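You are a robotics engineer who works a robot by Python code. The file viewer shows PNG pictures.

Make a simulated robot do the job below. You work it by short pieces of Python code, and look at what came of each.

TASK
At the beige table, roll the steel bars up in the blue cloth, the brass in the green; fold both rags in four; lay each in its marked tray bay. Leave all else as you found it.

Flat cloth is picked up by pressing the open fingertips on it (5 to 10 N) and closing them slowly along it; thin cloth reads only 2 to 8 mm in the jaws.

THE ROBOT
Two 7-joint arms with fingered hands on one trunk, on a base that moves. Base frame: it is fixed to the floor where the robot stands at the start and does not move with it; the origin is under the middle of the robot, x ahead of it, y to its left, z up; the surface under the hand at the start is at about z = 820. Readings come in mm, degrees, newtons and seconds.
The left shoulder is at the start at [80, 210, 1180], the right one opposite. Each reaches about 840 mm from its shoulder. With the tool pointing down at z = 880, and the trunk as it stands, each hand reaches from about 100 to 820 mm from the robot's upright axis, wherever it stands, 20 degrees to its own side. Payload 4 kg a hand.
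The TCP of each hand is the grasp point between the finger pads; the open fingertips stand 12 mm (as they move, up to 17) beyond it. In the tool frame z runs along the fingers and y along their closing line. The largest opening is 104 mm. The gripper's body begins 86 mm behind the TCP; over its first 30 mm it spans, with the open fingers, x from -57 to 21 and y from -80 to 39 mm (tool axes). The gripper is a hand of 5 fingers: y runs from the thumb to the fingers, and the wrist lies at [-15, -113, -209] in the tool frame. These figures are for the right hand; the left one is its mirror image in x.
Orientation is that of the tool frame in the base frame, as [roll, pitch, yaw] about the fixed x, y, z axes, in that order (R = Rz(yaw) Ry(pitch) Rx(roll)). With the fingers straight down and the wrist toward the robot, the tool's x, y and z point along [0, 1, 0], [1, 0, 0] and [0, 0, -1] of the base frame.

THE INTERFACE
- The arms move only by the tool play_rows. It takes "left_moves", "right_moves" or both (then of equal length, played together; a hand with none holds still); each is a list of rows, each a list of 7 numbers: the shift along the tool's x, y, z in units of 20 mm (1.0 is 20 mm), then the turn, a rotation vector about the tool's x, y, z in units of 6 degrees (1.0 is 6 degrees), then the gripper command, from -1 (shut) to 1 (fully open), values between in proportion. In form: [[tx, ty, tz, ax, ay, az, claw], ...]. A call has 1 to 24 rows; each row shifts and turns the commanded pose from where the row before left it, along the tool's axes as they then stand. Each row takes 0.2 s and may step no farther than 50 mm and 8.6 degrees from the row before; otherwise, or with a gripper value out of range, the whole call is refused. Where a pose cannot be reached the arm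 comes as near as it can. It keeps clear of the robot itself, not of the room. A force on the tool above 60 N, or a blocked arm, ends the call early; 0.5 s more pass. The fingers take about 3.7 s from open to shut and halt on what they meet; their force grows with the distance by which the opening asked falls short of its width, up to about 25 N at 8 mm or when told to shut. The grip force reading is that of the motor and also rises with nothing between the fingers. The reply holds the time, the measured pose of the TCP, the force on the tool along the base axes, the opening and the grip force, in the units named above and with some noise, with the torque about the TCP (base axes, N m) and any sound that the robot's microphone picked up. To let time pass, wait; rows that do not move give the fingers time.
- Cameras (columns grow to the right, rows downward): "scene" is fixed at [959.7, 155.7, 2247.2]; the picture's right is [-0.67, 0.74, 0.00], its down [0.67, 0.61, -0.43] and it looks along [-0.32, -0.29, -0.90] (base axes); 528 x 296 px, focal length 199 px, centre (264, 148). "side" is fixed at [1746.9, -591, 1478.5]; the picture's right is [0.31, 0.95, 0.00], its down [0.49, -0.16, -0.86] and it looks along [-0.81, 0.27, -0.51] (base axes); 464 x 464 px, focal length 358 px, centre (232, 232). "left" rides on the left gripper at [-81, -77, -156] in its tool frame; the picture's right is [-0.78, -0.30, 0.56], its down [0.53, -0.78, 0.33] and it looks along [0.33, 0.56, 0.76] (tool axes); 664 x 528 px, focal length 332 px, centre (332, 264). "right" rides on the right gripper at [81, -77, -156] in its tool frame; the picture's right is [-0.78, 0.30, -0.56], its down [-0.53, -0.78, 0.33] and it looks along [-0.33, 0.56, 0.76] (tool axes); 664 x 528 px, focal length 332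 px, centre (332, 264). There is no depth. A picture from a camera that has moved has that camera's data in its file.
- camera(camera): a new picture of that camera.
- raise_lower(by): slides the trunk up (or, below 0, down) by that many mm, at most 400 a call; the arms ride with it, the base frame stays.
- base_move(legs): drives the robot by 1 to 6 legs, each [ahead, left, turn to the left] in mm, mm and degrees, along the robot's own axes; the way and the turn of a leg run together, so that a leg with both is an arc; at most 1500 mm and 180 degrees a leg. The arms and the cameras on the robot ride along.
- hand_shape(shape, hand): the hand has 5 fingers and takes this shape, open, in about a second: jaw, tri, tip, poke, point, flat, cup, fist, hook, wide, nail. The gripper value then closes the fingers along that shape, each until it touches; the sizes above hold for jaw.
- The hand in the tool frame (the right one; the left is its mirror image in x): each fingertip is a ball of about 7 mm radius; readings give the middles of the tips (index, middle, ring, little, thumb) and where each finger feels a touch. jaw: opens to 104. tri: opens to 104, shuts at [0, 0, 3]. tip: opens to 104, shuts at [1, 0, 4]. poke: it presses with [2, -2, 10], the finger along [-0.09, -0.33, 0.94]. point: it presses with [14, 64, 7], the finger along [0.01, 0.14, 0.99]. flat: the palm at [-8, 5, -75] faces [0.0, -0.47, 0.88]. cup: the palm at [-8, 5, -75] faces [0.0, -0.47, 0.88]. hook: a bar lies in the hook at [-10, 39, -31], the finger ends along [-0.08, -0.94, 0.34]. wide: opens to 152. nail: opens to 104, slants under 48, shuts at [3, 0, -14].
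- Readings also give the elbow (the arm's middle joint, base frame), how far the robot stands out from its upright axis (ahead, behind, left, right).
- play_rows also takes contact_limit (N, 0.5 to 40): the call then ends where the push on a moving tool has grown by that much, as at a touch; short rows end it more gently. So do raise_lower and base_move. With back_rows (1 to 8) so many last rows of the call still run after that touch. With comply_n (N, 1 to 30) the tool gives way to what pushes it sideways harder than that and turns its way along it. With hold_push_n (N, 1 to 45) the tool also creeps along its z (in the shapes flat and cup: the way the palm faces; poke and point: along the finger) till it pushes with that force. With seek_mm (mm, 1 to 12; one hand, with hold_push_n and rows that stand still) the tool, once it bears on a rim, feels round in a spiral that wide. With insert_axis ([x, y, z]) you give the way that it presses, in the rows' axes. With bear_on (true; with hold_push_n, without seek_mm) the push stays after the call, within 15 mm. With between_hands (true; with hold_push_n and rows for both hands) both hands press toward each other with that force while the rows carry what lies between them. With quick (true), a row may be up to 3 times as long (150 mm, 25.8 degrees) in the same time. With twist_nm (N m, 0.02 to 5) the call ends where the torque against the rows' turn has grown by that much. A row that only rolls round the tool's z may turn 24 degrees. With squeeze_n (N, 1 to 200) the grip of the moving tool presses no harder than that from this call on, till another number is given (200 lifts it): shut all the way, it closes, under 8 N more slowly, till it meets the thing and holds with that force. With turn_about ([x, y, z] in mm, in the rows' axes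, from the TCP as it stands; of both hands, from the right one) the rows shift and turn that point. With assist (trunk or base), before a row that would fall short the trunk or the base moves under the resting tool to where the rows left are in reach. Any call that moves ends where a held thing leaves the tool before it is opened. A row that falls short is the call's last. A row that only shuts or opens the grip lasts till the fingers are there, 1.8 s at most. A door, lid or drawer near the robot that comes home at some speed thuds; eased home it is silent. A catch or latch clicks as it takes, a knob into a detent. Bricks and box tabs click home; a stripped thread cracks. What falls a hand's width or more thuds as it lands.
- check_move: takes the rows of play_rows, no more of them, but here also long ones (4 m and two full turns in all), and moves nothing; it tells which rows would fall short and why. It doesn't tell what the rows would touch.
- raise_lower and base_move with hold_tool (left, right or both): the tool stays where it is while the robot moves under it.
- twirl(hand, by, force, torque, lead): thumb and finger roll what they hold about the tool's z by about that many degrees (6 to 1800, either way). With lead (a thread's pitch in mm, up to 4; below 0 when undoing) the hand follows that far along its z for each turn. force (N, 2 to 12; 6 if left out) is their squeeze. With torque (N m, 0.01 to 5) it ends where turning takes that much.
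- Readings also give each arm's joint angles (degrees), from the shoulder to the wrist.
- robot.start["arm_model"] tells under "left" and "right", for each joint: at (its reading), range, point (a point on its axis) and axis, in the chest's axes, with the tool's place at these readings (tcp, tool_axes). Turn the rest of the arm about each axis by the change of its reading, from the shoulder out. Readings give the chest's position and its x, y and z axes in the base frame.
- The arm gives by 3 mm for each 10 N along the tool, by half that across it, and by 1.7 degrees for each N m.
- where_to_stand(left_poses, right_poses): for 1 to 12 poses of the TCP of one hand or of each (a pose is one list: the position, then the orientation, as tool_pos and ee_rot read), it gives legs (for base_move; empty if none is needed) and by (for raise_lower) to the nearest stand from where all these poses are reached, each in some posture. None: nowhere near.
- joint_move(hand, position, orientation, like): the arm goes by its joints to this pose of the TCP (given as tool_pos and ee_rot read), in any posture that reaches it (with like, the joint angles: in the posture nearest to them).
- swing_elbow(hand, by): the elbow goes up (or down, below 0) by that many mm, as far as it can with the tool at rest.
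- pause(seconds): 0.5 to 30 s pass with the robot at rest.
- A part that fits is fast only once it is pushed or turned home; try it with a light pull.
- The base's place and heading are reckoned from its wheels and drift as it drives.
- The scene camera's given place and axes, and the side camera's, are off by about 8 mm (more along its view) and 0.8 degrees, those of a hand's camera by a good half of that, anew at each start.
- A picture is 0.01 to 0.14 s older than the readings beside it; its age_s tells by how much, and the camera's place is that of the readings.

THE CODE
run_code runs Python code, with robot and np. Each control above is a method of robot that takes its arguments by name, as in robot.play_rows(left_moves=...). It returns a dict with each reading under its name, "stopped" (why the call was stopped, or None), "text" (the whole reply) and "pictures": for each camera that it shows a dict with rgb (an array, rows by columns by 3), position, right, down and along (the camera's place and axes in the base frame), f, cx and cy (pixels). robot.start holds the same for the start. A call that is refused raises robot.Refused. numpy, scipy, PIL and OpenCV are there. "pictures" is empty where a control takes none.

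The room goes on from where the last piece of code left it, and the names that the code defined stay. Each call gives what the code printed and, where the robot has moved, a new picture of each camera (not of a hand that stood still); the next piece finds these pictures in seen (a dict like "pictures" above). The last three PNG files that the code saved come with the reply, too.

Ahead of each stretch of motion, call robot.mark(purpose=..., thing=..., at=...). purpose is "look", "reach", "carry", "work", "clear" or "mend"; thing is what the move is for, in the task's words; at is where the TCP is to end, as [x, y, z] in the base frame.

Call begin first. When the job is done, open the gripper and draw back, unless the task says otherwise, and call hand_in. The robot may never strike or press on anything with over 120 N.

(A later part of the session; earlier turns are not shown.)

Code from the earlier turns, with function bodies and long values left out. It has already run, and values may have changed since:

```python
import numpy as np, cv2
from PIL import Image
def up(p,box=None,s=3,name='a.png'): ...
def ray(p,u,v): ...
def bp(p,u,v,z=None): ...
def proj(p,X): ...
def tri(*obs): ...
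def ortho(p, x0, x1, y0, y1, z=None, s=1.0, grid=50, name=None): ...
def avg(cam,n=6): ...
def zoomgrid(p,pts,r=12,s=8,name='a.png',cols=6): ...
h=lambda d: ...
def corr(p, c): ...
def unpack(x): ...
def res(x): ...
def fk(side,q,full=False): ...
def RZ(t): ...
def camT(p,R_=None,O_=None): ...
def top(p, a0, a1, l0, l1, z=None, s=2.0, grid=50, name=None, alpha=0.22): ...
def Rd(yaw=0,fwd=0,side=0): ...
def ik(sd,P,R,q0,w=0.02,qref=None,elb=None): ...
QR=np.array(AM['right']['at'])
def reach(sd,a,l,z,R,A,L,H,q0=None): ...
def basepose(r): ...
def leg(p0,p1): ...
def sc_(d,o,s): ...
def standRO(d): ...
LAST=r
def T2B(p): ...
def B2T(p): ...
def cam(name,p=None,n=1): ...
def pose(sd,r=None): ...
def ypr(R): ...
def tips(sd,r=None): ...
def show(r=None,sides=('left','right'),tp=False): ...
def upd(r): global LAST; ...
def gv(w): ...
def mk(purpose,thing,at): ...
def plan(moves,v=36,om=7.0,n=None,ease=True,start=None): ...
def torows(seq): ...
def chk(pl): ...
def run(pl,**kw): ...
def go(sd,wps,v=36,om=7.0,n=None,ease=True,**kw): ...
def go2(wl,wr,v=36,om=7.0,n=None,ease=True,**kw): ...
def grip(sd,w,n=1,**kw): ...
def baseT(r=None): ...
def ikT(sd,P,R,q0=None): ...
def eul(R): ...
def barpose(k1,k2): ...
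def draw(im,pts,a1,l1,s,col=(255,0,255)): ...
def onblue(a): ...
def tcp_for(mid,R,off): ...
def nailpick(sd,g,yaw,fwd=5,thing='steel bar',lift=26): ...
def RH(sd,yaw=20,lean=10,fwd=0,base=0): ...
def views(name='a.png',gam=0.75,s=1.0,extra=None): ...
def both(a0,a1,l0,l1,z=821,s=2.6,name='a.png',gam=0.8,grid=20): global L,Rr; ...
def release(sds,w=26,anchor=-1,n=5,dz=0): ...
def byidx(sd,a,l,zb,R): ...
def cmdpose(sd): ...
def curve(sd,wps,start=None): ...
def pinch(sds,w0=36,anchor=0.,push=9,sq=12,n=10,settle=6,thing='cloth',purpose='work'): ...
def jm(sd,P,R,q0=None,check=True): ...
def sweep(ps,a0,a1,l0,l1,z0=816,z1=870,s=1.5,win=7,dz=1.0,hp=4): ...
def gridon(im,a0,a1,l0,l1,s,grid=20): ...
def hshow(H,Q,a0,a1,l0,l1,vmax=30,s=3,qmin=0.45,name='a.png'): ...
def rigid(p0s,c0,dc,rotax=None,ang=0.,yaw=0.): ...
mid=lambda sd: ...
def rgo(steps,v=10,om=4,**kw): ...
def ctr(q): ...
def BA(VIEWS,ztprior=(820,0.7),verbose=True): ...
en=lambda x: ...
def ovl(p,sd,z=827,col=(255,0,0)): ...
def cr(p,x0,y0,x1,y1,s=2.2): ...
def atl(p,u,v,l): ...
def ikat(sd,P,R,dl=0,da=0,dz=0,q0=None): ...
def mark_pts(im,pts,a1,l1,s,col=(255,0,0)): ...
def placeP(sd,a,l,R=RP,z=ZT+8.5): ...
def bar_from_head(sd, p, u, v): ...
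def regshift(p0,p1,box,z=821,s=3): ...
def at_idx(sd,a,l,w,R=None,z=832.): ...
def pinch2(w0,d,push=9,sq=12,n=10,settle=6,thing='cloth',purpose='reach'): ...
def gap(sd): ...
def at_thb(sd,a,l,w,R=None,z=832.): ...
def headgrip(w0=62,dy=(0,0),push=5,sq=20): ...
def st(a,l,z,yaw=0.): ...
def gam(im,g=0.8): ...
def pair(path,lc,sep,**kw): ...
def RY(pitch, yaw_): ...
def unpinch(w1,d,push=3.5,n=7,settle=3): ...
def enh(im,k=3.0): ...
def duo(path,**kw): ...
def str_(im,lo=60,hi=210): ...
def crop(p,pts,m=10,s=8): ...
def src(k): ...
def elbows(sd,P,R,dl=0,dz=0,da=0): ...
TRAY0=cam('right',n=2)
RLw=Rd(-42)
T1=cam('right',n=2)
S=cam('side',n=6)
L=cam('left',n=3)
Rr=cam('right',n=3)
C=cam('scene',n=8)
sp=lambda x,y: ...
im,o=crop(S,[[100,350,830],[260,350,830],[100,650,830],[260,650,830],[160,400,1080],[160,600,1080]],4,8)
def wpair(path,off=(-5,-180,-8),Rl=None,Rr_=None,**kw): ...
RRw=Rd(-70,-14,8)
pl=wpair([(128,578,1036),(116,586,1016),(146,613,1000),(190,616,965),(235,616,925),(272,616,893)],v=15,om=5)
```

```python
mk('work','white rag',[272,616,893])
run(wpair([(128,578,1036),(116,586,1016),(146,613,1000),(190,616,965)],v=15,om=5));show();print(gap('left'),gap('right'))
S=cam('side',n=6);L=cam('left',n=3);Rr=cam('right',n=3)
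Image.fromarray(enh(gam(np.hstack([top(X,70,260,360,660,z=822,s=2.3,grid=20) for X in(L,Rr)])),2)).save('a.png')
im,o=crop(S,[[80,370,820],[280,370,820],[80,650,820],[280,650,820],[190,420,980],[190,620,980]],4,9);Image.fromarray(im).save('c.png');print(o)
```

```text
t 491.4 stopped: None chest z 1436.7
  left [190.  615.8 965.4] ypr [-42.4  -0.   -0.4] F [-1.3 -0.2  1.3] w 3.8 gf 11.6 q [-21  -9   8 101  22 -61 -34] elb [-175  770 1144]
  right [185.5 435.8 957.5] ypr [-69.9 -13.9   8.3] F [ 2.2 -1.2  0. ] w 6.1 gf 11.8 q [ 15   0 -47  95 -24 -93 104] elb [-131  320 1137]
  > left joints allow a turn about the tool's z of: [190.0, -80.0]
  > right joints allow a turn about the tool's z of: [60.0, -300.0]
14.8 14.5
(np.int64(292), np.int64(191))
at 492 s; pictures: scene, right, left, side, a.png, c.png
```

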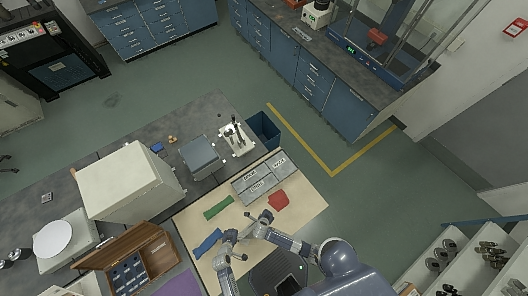

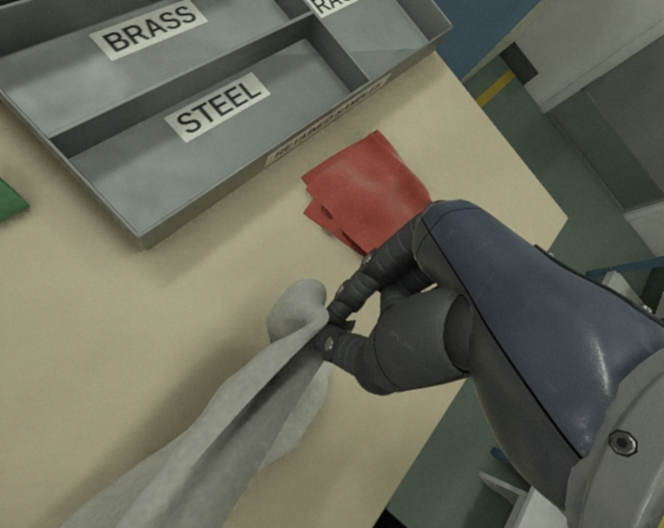

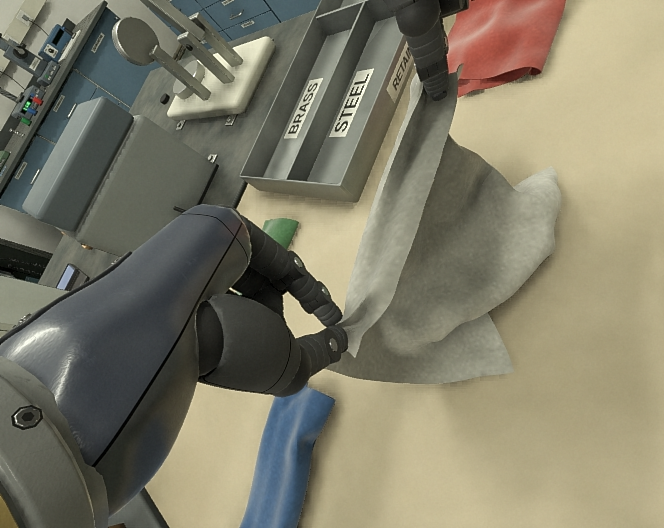

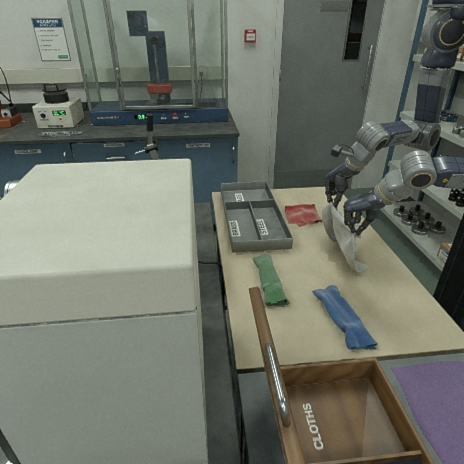

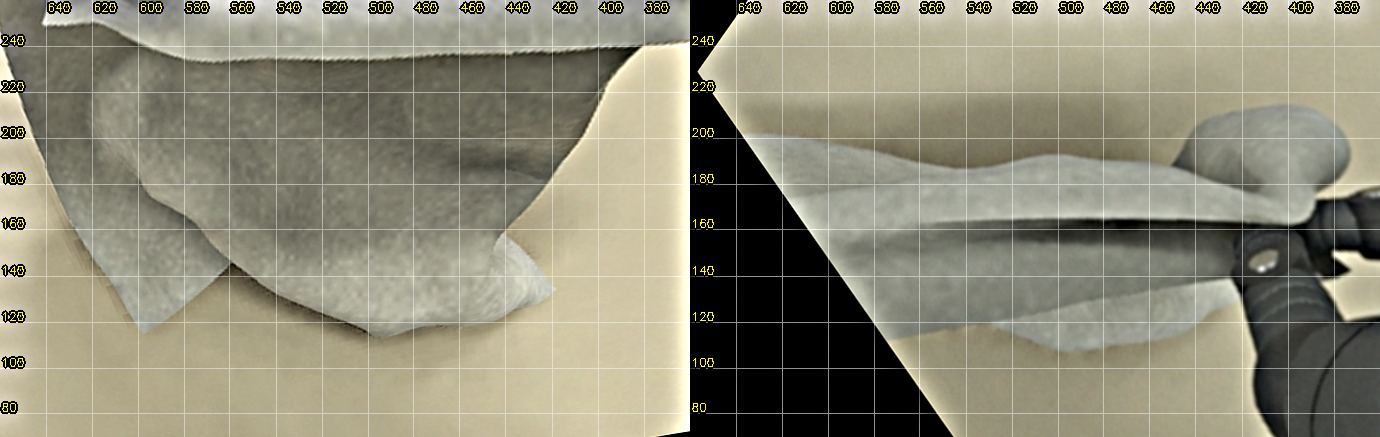

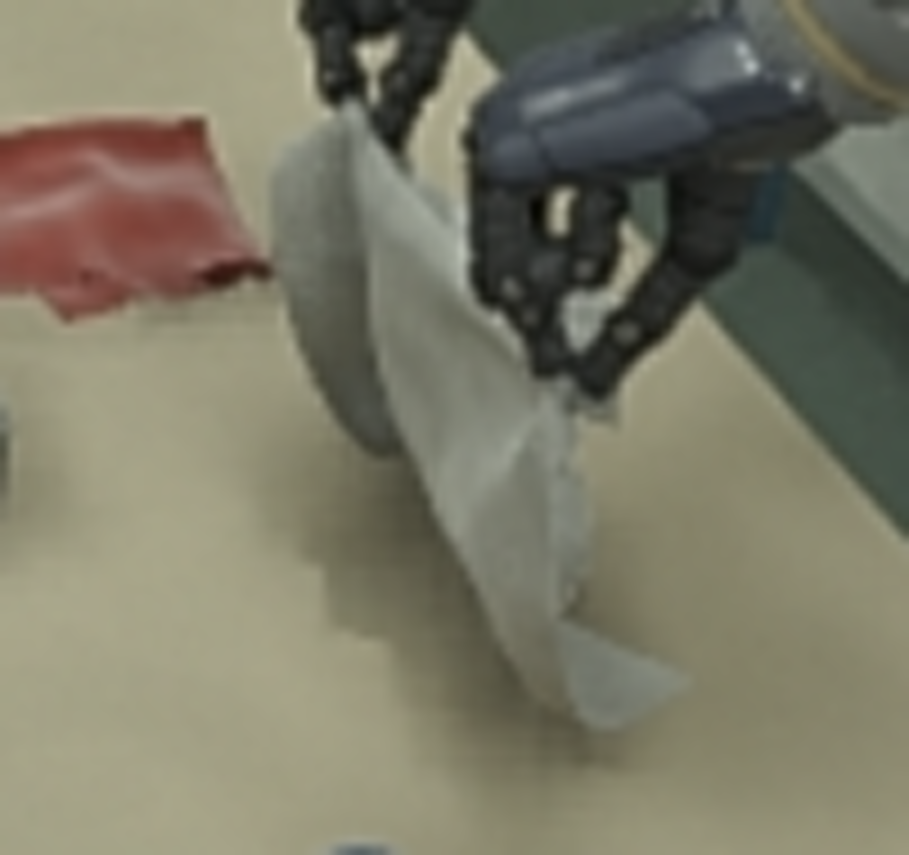

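```python
mk('work','white rag',[282,590,897])
run(wpair([(236,596,935),(282,588,899)],v=14,om=5));show();print(gap('left'),gap('right'))
S=cam('side',n=6);L=cam('left',n=3);Rr=cam('right',n=3);C=cam('scene',n=4)
Image.fromarray(enh(gam(np.hstack([top(X,90,320,360,660,z=822,s=2.3,grid=20) for X in(L,Rr)])),2)).save('a.png')
im,o=crop(S,[[80,370,820],[320,370,820],[80,650,820],[320,650,820],[280,420,920],[280,620,920]],4,9);Image.fromarray(im).save('c.png');print(o)
```

```text
t 494.2 stopped: None chest z 1437.5
  left [282.5 588.7 899.1] ypr [-41.8  -0.1   0. ] F [ 0.6 -2.   0.6] w 3.8 gf 11.7 q [-20   9   8  72  22 -50 -40] elb [ -87  737 1138]
  right [276.3 408.2 889.9] ypr [-69.9 -14.    7.9] F [ 1.4  1.7 -0.2] w 6.1 gf 12.3 q [ 14  17 -47  69 -12 -79 108] elb [ -45  298 1146]
  > left joints allow a turn about the tool's z of: [100.0, -80.0]
  > right joints allow a turn about the tool's z of: [100.0, -220.0]
14.8 14.5
(np.int64(281), np.int64(209))
at 494 s; pictures: scene, right, left, side, a.png, c.png
```

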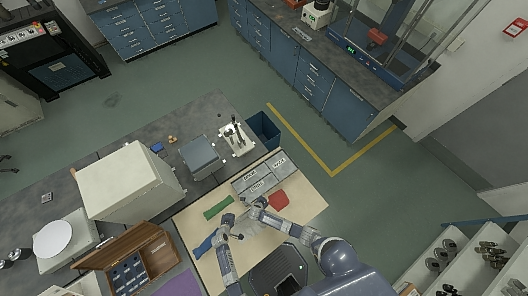

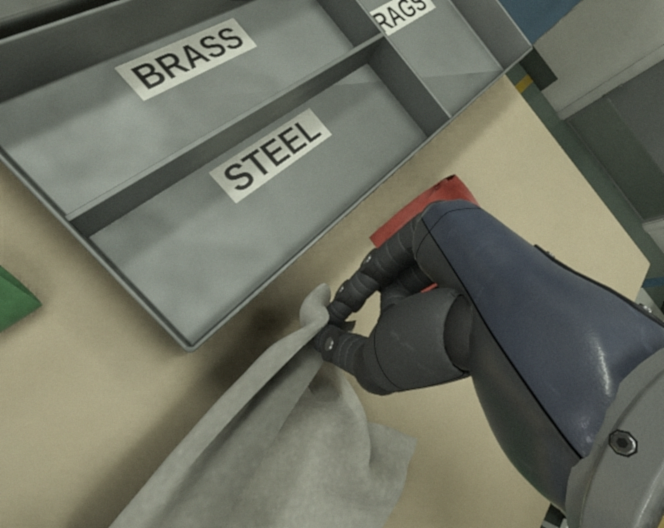

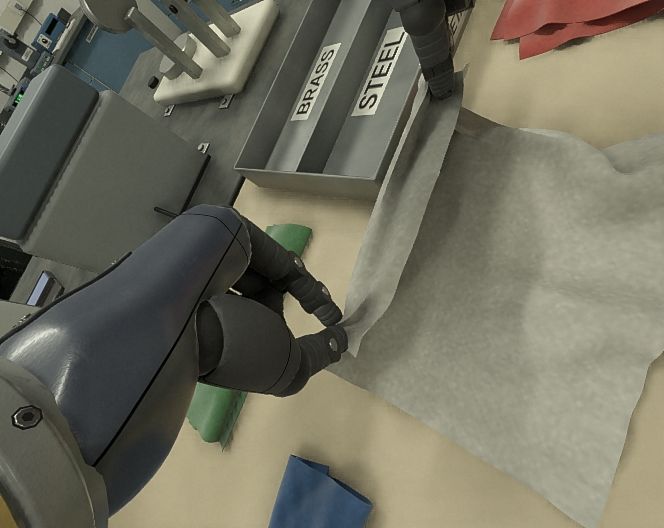

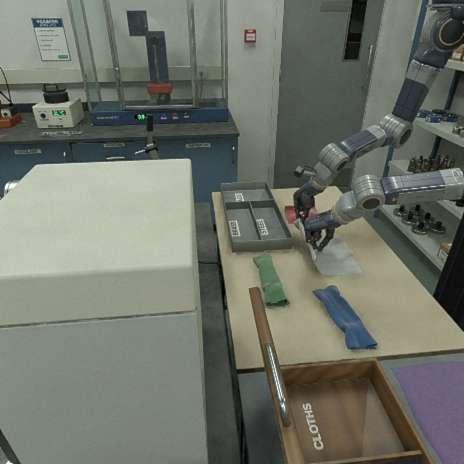

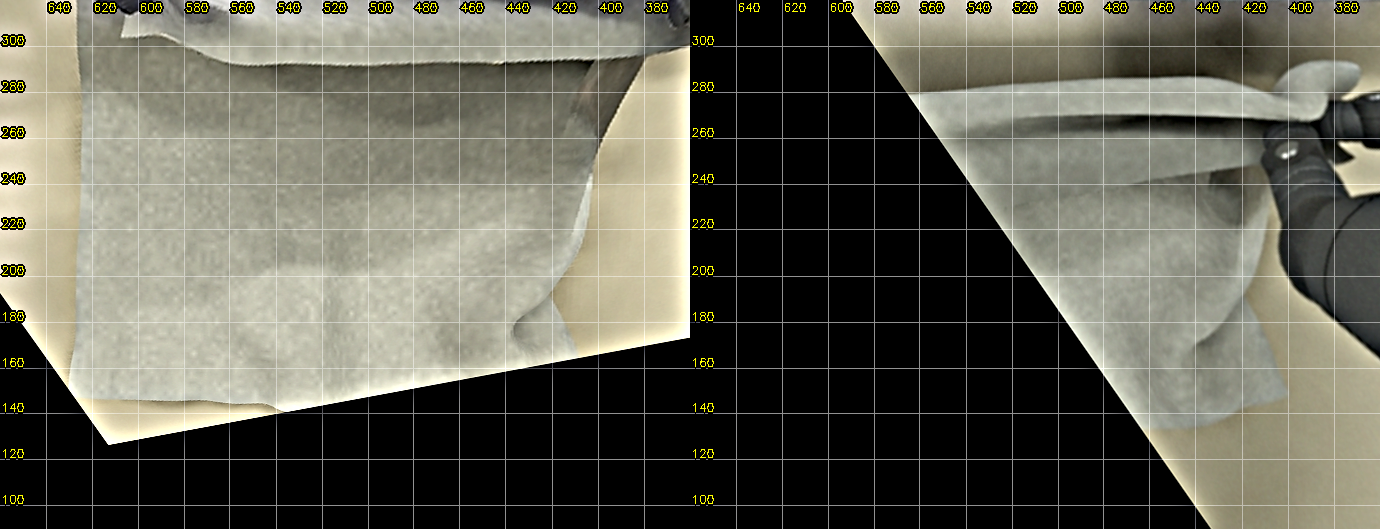

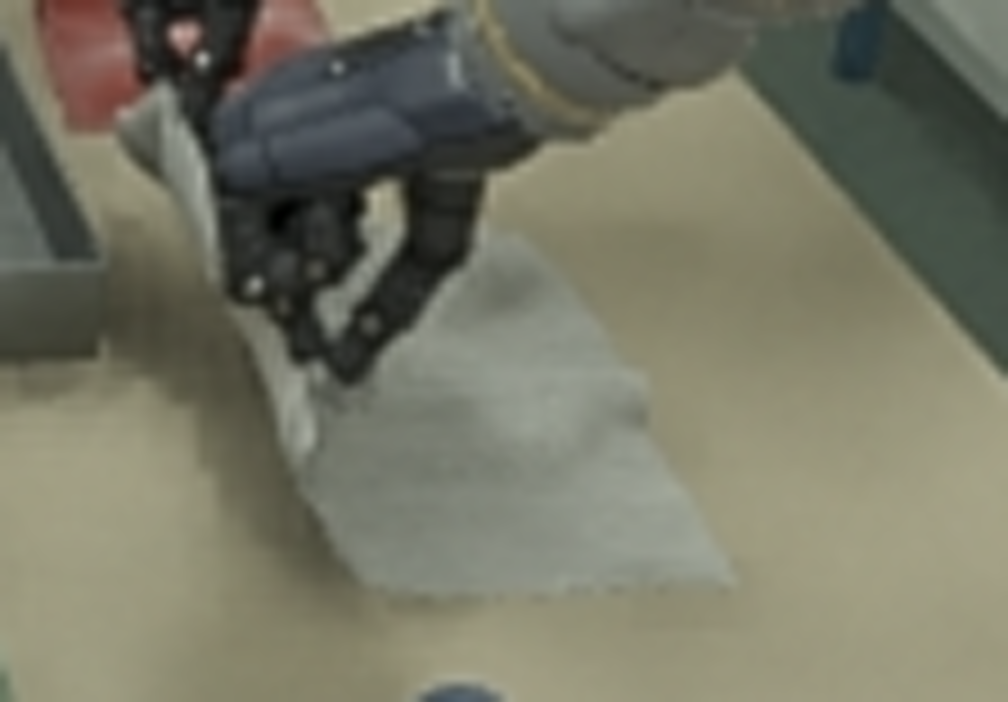

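```python
mk('work','white rag',[178,607,843])
o=(-4,-180,-3)
run(wpair([(255,594,893,(-5,-180,-6)),(222,601,886,o),(197,605,867,o),(186,607,854,o)],v=13,om=5));show();print(gap('left'),gap('right'))
S=cam('side',n=6);L=cam('left',n=3);Rr=cam('right',n=3)
Image.fromarray(enh(gam(np.hstack([top(X,110,300,370,660,z=823,s=2.4,grid=20) for X in(L,Rr)])),2)).save('a.png')
im,o=crop(S,[[100,380,820],[290,380,820],[100,650,820],[290,650,820],[200,420,900],[200,620,900]],4,10);Image.fromarray(im).save('c.png');print(o)
```

```text
t 496.8 stopped: None chest z 1437.5
  left [185.4 606.2 853.7] ypr [-41.9   0.3   0. ] F [ 0.3 -1.1 -0.4] w 3.8 gf 12.1 q [-21  -8   6  79  26 -39 -42] elb [-171  770 1143]
  right [181.8 427.2 851.8] ypr [-69.9 -14.    8. ] F [1.1 1.8 1.1] w 6.1 gf 11.9 q [ 17  -1 -47  76 -26 -74 110] elb [-137  321 1138]
  > left joints allow a turn about the tool's z of: [160.0, -10.0]
  > right joints allow a turn about the tool's z of: [90.0, -230.0]
14.8 14.5
(np.int64(290), np.int64(213))
at 497 s; pictures: scene, right, left, side, a.png, c.png
```

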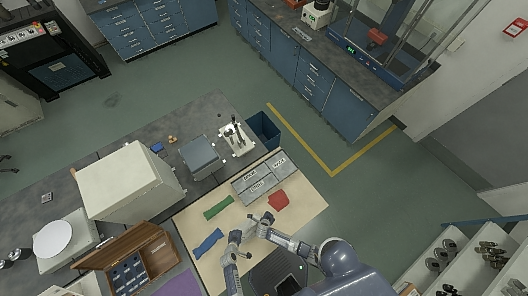

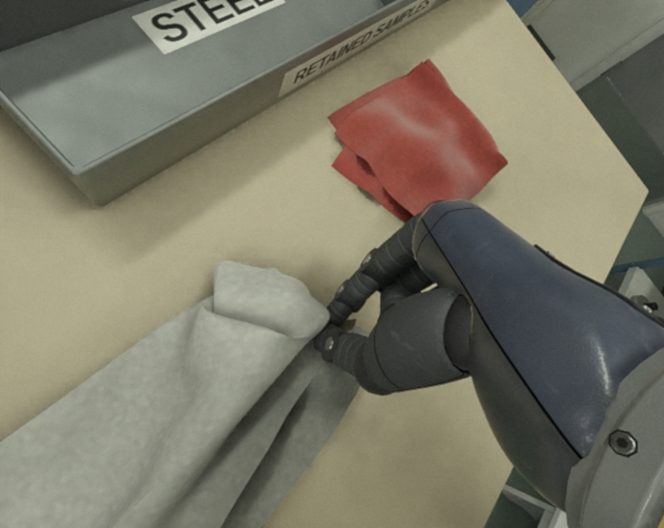

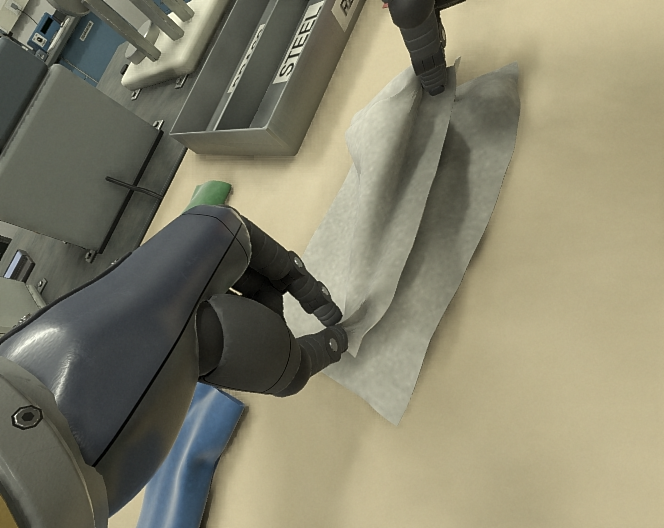

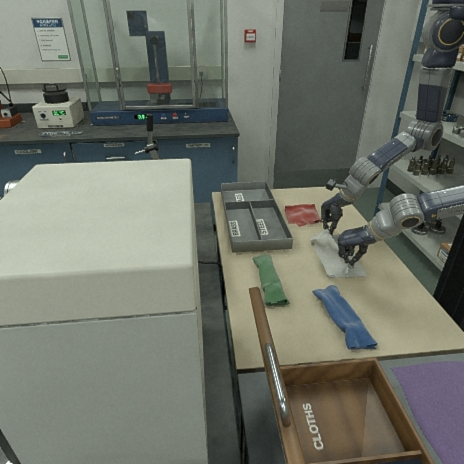

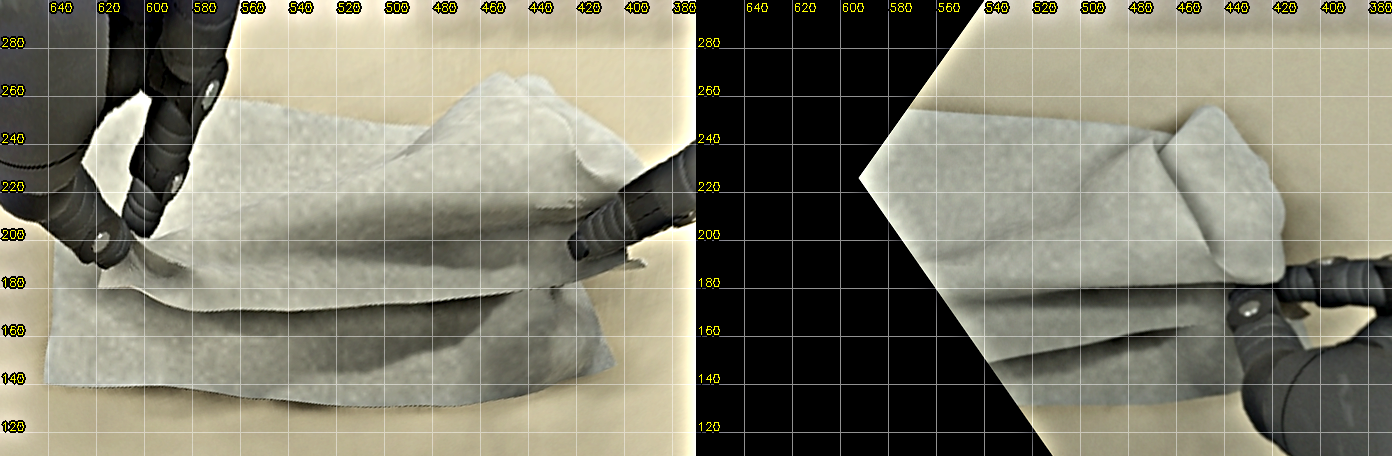

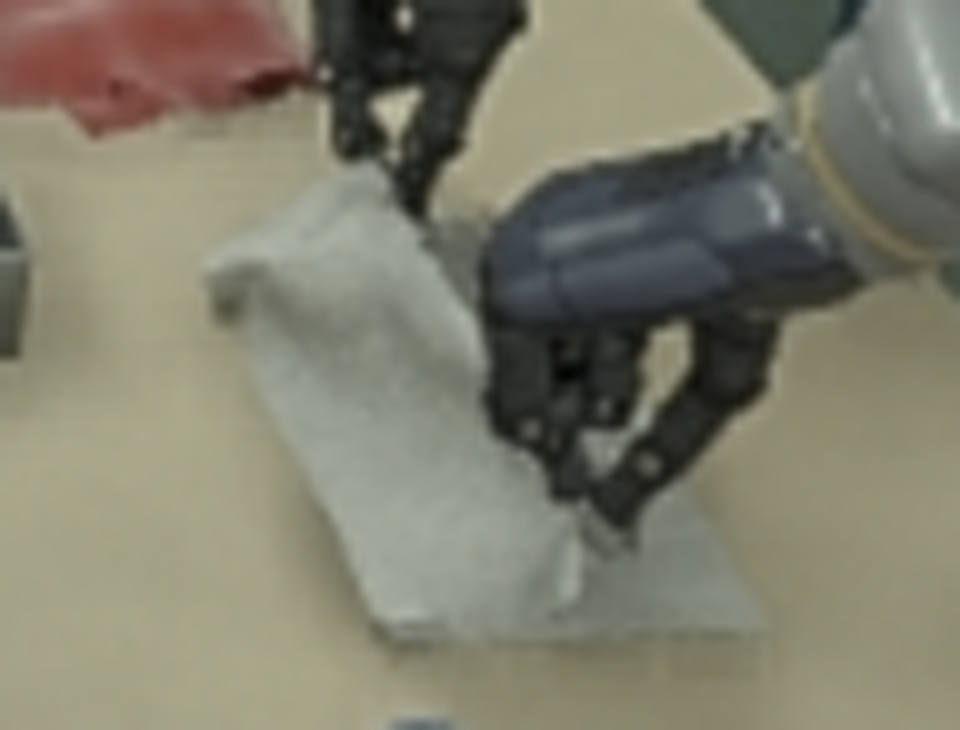

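```python
mk('work','white rag',[170,612,842])
run(wpair([(176,610,847,(-6,-180,-1)),(170,612,842,(-7,-180,0))],v=9,om=5));print(gap('left'),gap('right'))
mk('clear','white rag',[150,590,900])
release(['left','right'],w=30,anchor={'left':-0.7,'right':0.7},n=3,dz=2)
pl_=pose('left')[0];pr_=pose('right')[0]
go2([(pl_+[-3,3,18],RLw,34),([152,596,900],Rd(-58),40)],[(pr_+[0,-3,18],RRw,34),([186,424,905],Rd(-30,-4,4),40)],v=18,om=7.5)
show()
S=cam('side',n=6);L=cam('left',n=6);Rr=cam('right',n=6)
Image.fromarray(np.vstack([enh(gam(top(X,110,290,375,665,z=824,s=3.8,grid=20)),2) for X in(L,Rr)])).save('a.png')
im,o=crop(S,[[100,380,820],[290,380,820],[100,650,820],[290,650,820],[200,420,900],[200,620,900]],4,10);Image.fromarray(im).save('c.png');print(o)
```

```text
14.8 14.5
t 502.1 stopped: None chest z 1437.5
  left [152.6 595.3 900.6] ypr [-57.8   0.1   0.4] F [0.1 1.9 1.4] w 38.1 gf 0.0 q [-24 -11   8  90  32 -54 -55] elb [-185  778 1147]
  right [186.8 423.9 905.4] ypr [-29.8  -4.4   3.9] F [ 0.5  1.6 -1.2] w 39.4 gf 0.1 q [ 12 -12 -34  91 -34 -60  63] elb [-191  335 1148]
  > left joints allow a turn about the tool's z of: [150.0, -100.0]
  > right joints allow a turn about the tool's z of: [120.0, -220.0]
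(np.int64(290), np.int64(213))
at 502 s; pictures: scene, right, left, side, a.png, c.png
```

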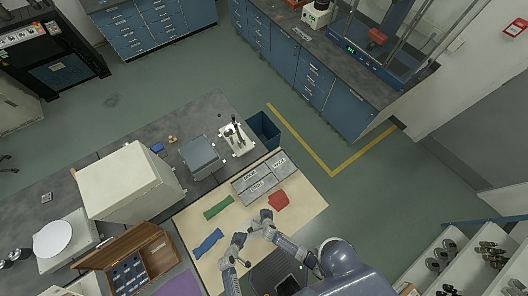

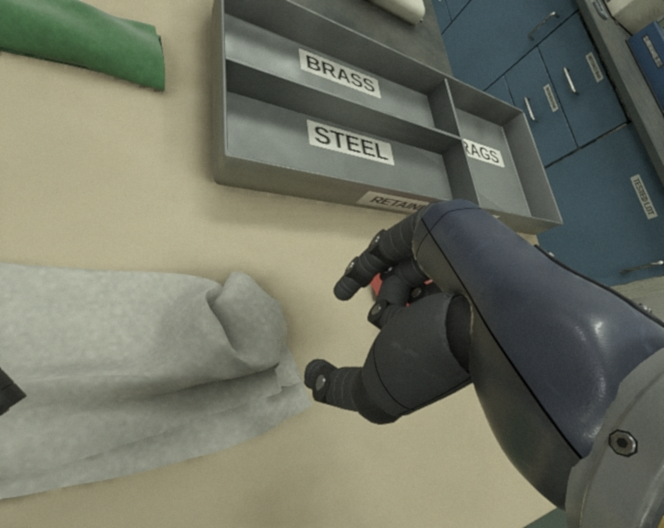

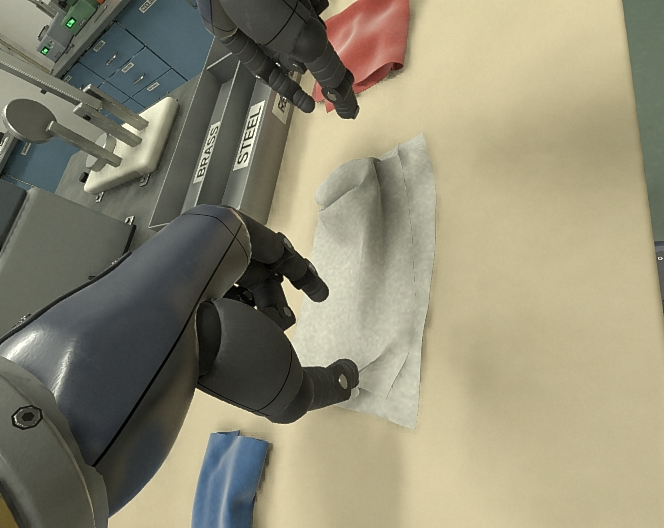

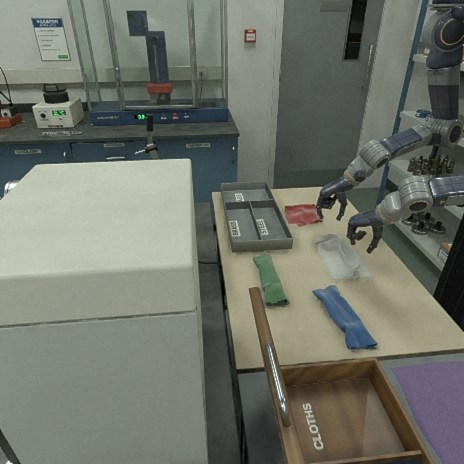

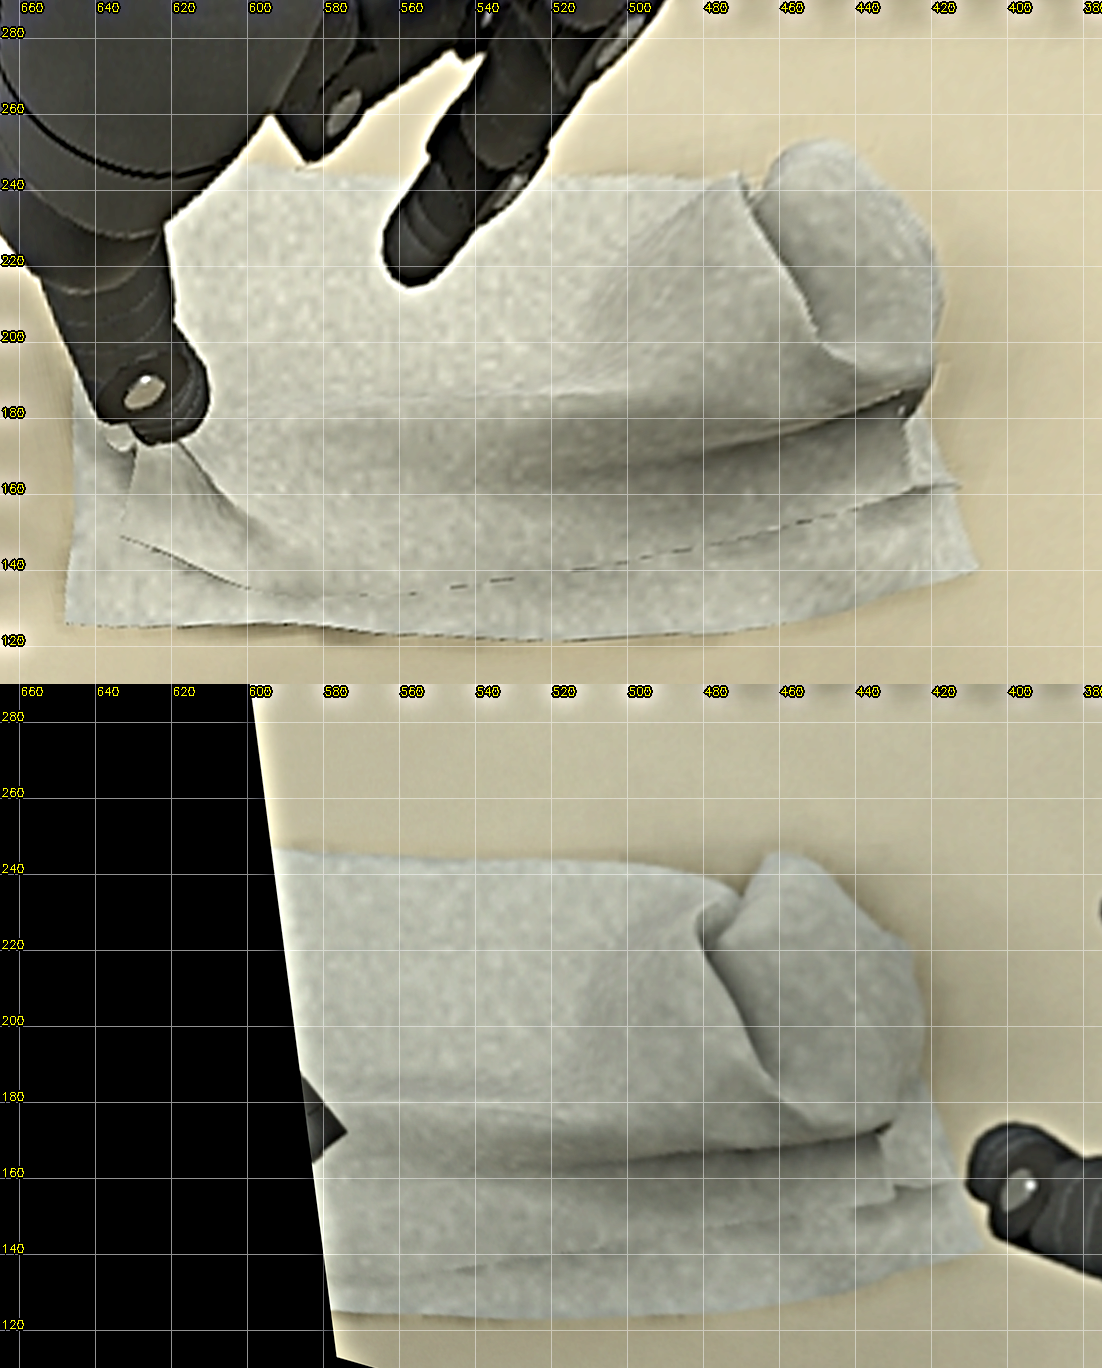

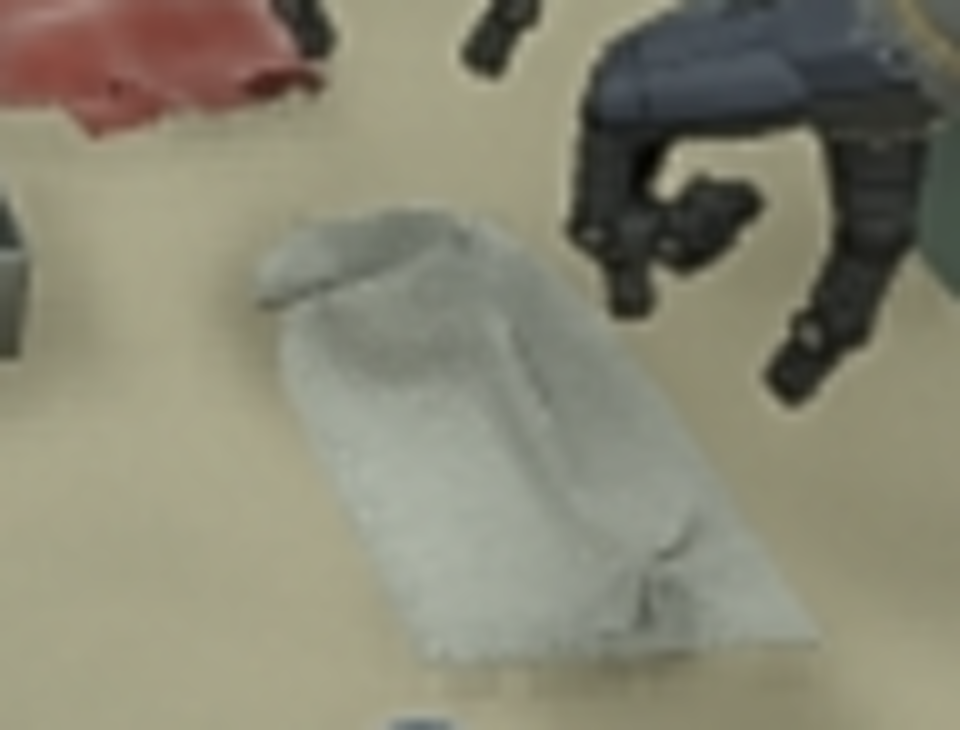

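```python
L=cam('left',n=10);Rr=cam('right',n=10)
H,Q=sweep([L,Rr],110,270,395,580,z0=816,z1=862,win=6,hp=2)
hshow(H,Q,110,270,395,580,vmax=35,s=5.5,qmin=0.35,name='b.png')
Image.fromarray(enh(gam(cv2.resize(Rr['rgb'][255:435,160:340],None,fx=6,fy=6,interpolation=cv2.INTER_CUBIC),0.8),2.5)).save('a.png')
Image.fromarray(enh(gam(cv2.resize(L['rgb'][120:260,300:450],None,fx=7,fy=7,interpolation=cv2.INTER_CUBIC),0.8),2.5)).save('c.png')
```

```text
at 502 s; pictures: b.png, a.png, c.png
```

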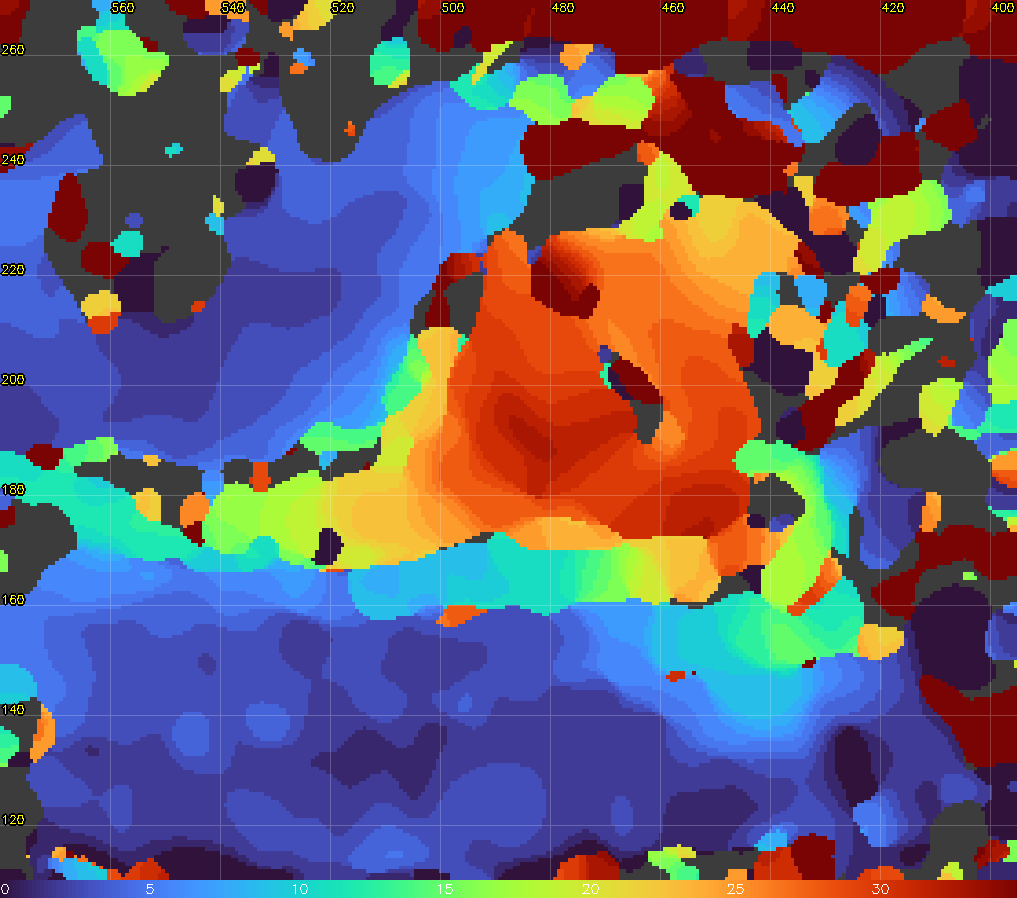

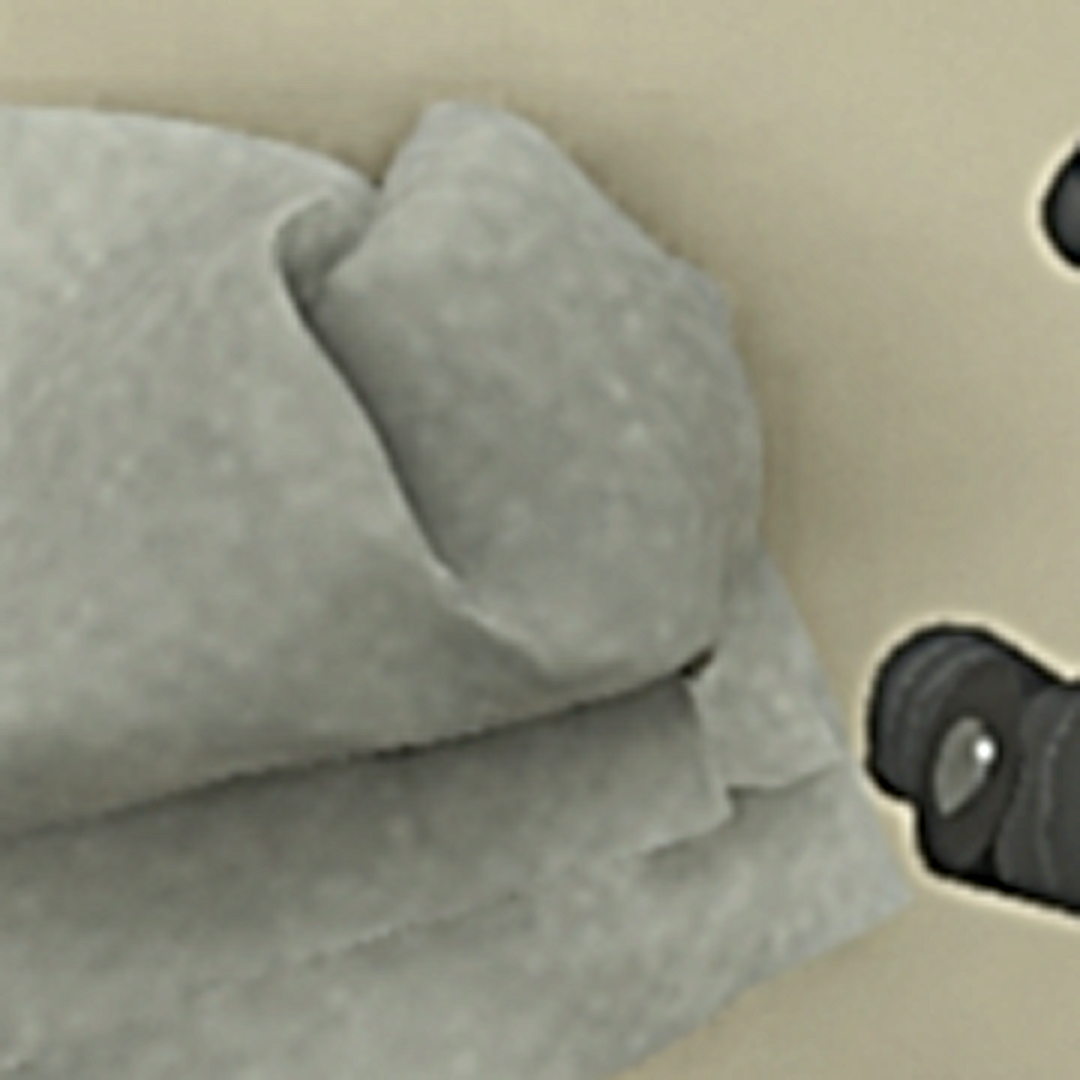

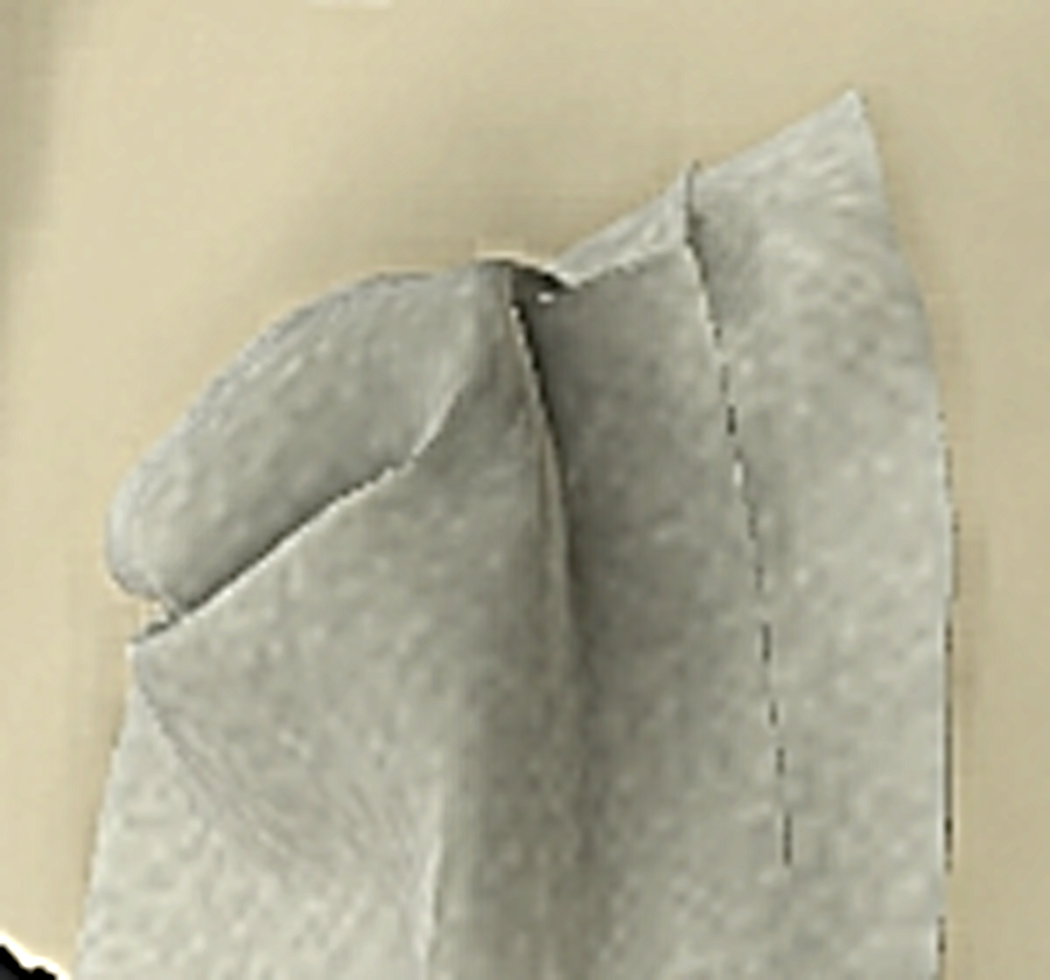

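```python
RQ={'left':Rd(-90,0,-5),'right':Rd(90)}
print(RQ['left'][:,2])
PH=np.array([230.5,527,832.]);RP=Rd(12,0,12);PP=np.array([226,442,832.])-RP[:,2]*4*np.array([1,1,0])
pl=plan({'left':[([200,560,895],Rd(-78,0,-3),40),(PH+[0,0,30],RQ['left'],40),(PH+[0,0,1],RQ['left'],40)],
         'right':[([208,424,900],Rd(-6,0,8),36),(PP+[0,-4,44],RP,34),(PP+[0,0,1],RP,34)]},v=20,om=7);chk(pl)
ql=np.array(LAST['left_joint angles']);qr=np.array(LAST['right_joint angles'])
print(ikat('left',PH,RQ['left'],q0=ql),ikat('right',PP,RP,q0=qr))
for P in([148,527,832],[150,530,960],[160,640,843]): print(ikat('right',P,RQ['right'],q0=QR),ikat('left',np.add(P,[90,0,0]),RQ['left'],q0=QR))
```

```text
[-8.71557427e-02 -5.33675007e-18 -9.96194698e-01]
check(10 rows): every row is in reach
left fingertips at the last pose, as now bent (base frame): [[944.0, -4.0, 828.0], [971.0, -23.0, 879.0], [971.0, -41.0, 885.0], [969.0, -52.0, 891.0], [997.0, -15.0, 829.0]]
right fingertips at the last pose, as now bent (base frame): [[886.0, -15.0, 829.0], [868.0, 16.0, 877.0], [850.0, 19.0, 881.0], [838.0, 21.0, 886.0], [886.0, 40.0, 830.0]]
([-19, 27, 6, 35, 39, -63, -93], np.float64(0.0), [-2, 710, 1162]) ([15, -4, -20, 69, 25, -32, -21], np.float64(0.1), [-153, 334, 1140])
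([33, 8, -60, 63, 48, -58, -86], np.float64(0.0), [-97, 299, 1140]) ([-2, 31, -38, 32, 66, -56, -88], np.float64(0.1), [29, 758, 1173])
([36, 4, -57, 90, 39, -80, -72], np.float64(0.0), [-115, 311, 1138]) ([16, 31, -53, 65, 60, -72, -65], np.float64(0.0), [19, 804, 1173])
([0, 23, -59, 53, 58, -43, -64], np.float64(0.0), [-8, 313, 1157]) ([18, 30, -41, 38, 62, -67, -97], np.float64(0.0), [12, 804, 1170])
at 502 s; pictures: scene, side
```

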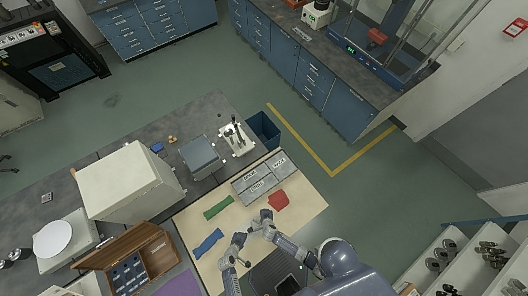

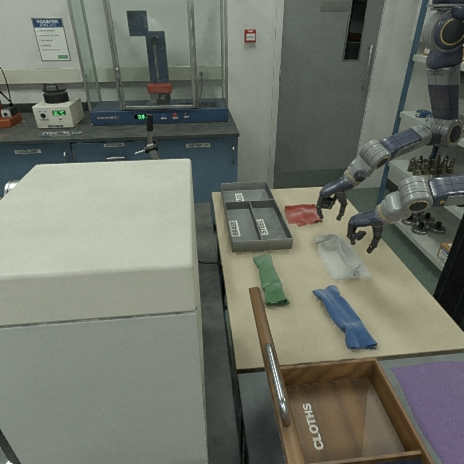

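```python
mk('mend','white rag',PP)
go2([([200,560,895],Rd(-78,0,-3),40),(PH+[0,0,30],RQ['left'],40),(PH+[0,0,2],RQ['left'],40)],[([204,424,902],Rd(-10,0,7),36),(PP+[-2,-8,60],Rd(6,0,11),34),(PP+[0,-4,42],RP,34)],v=20,om=7);show(tp=True)
for sd in RQ: print(sd,tips(sd)[[0,4]].round(1))
R1_=Rr;L1_=L
L=cam('left',n=6);Rr=cam('right',n=6)
Image.fromarray(enh(gam(cv2.resize(Rr['rgb'][200:420,150:370],None,fx=5,fy=5,interpolation=cv2.INTER_CUBIC),0.8),2.5)).save('a.png')
Image.fromarray(np.hstack([enh(gam(top(X,140,270,395,520,z=838,s=5.5,grid=10)),2) for X in(R1_,Rr)])).save('b.png')
```

```text
t 504.5 stopped: None chest z 1437.5
  left [230.4 527.3 833.2] ypr [-90.2  -0.2  -5.1] F [0.8 0.7 2. ] w 38.1 gf 0.0 q [-21  26  10  37  37 -64 -93] elb [  -6  706 1160]
    tips [[0.1, 26.8, 4.1], [8.2, -3.1, -47.5], [24.9, -7.1, -54.9], [35.3, -8.1, -61.5], [-0.6, -27.1, 3.0]] low 2.0
  right [225.9 436.7 873.8] ypr [11.7  0.2 12. ] F [ 1.5 -0.1  2.6] w 34.6 gf 0.0 q [  4  -7  -9  80  21 -39 -15] elb [-168  330 1142]
    tips [[1.0, 24.7, 3.6], [-9.5, -3.9, -47.3], [-25.2, -7.1, -55.1], [-36.8, -7.4, -62.6], [0.1, -25.0, 3.4]] low 43.4
  > left joints allow a turn about the tool's z of: [20.0, -140.0]
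  > right joints allow a turn about the tool's z of: [170.0, -160.0]
left [[230.  500.5 829. ]
 [229.6 554.4 830.4]]
right [[249.8 443.4 870.6]
 [201.3 432.5 870.4]]
at 505 s; pictures: scene, right, left, side, a.png, b.png
```

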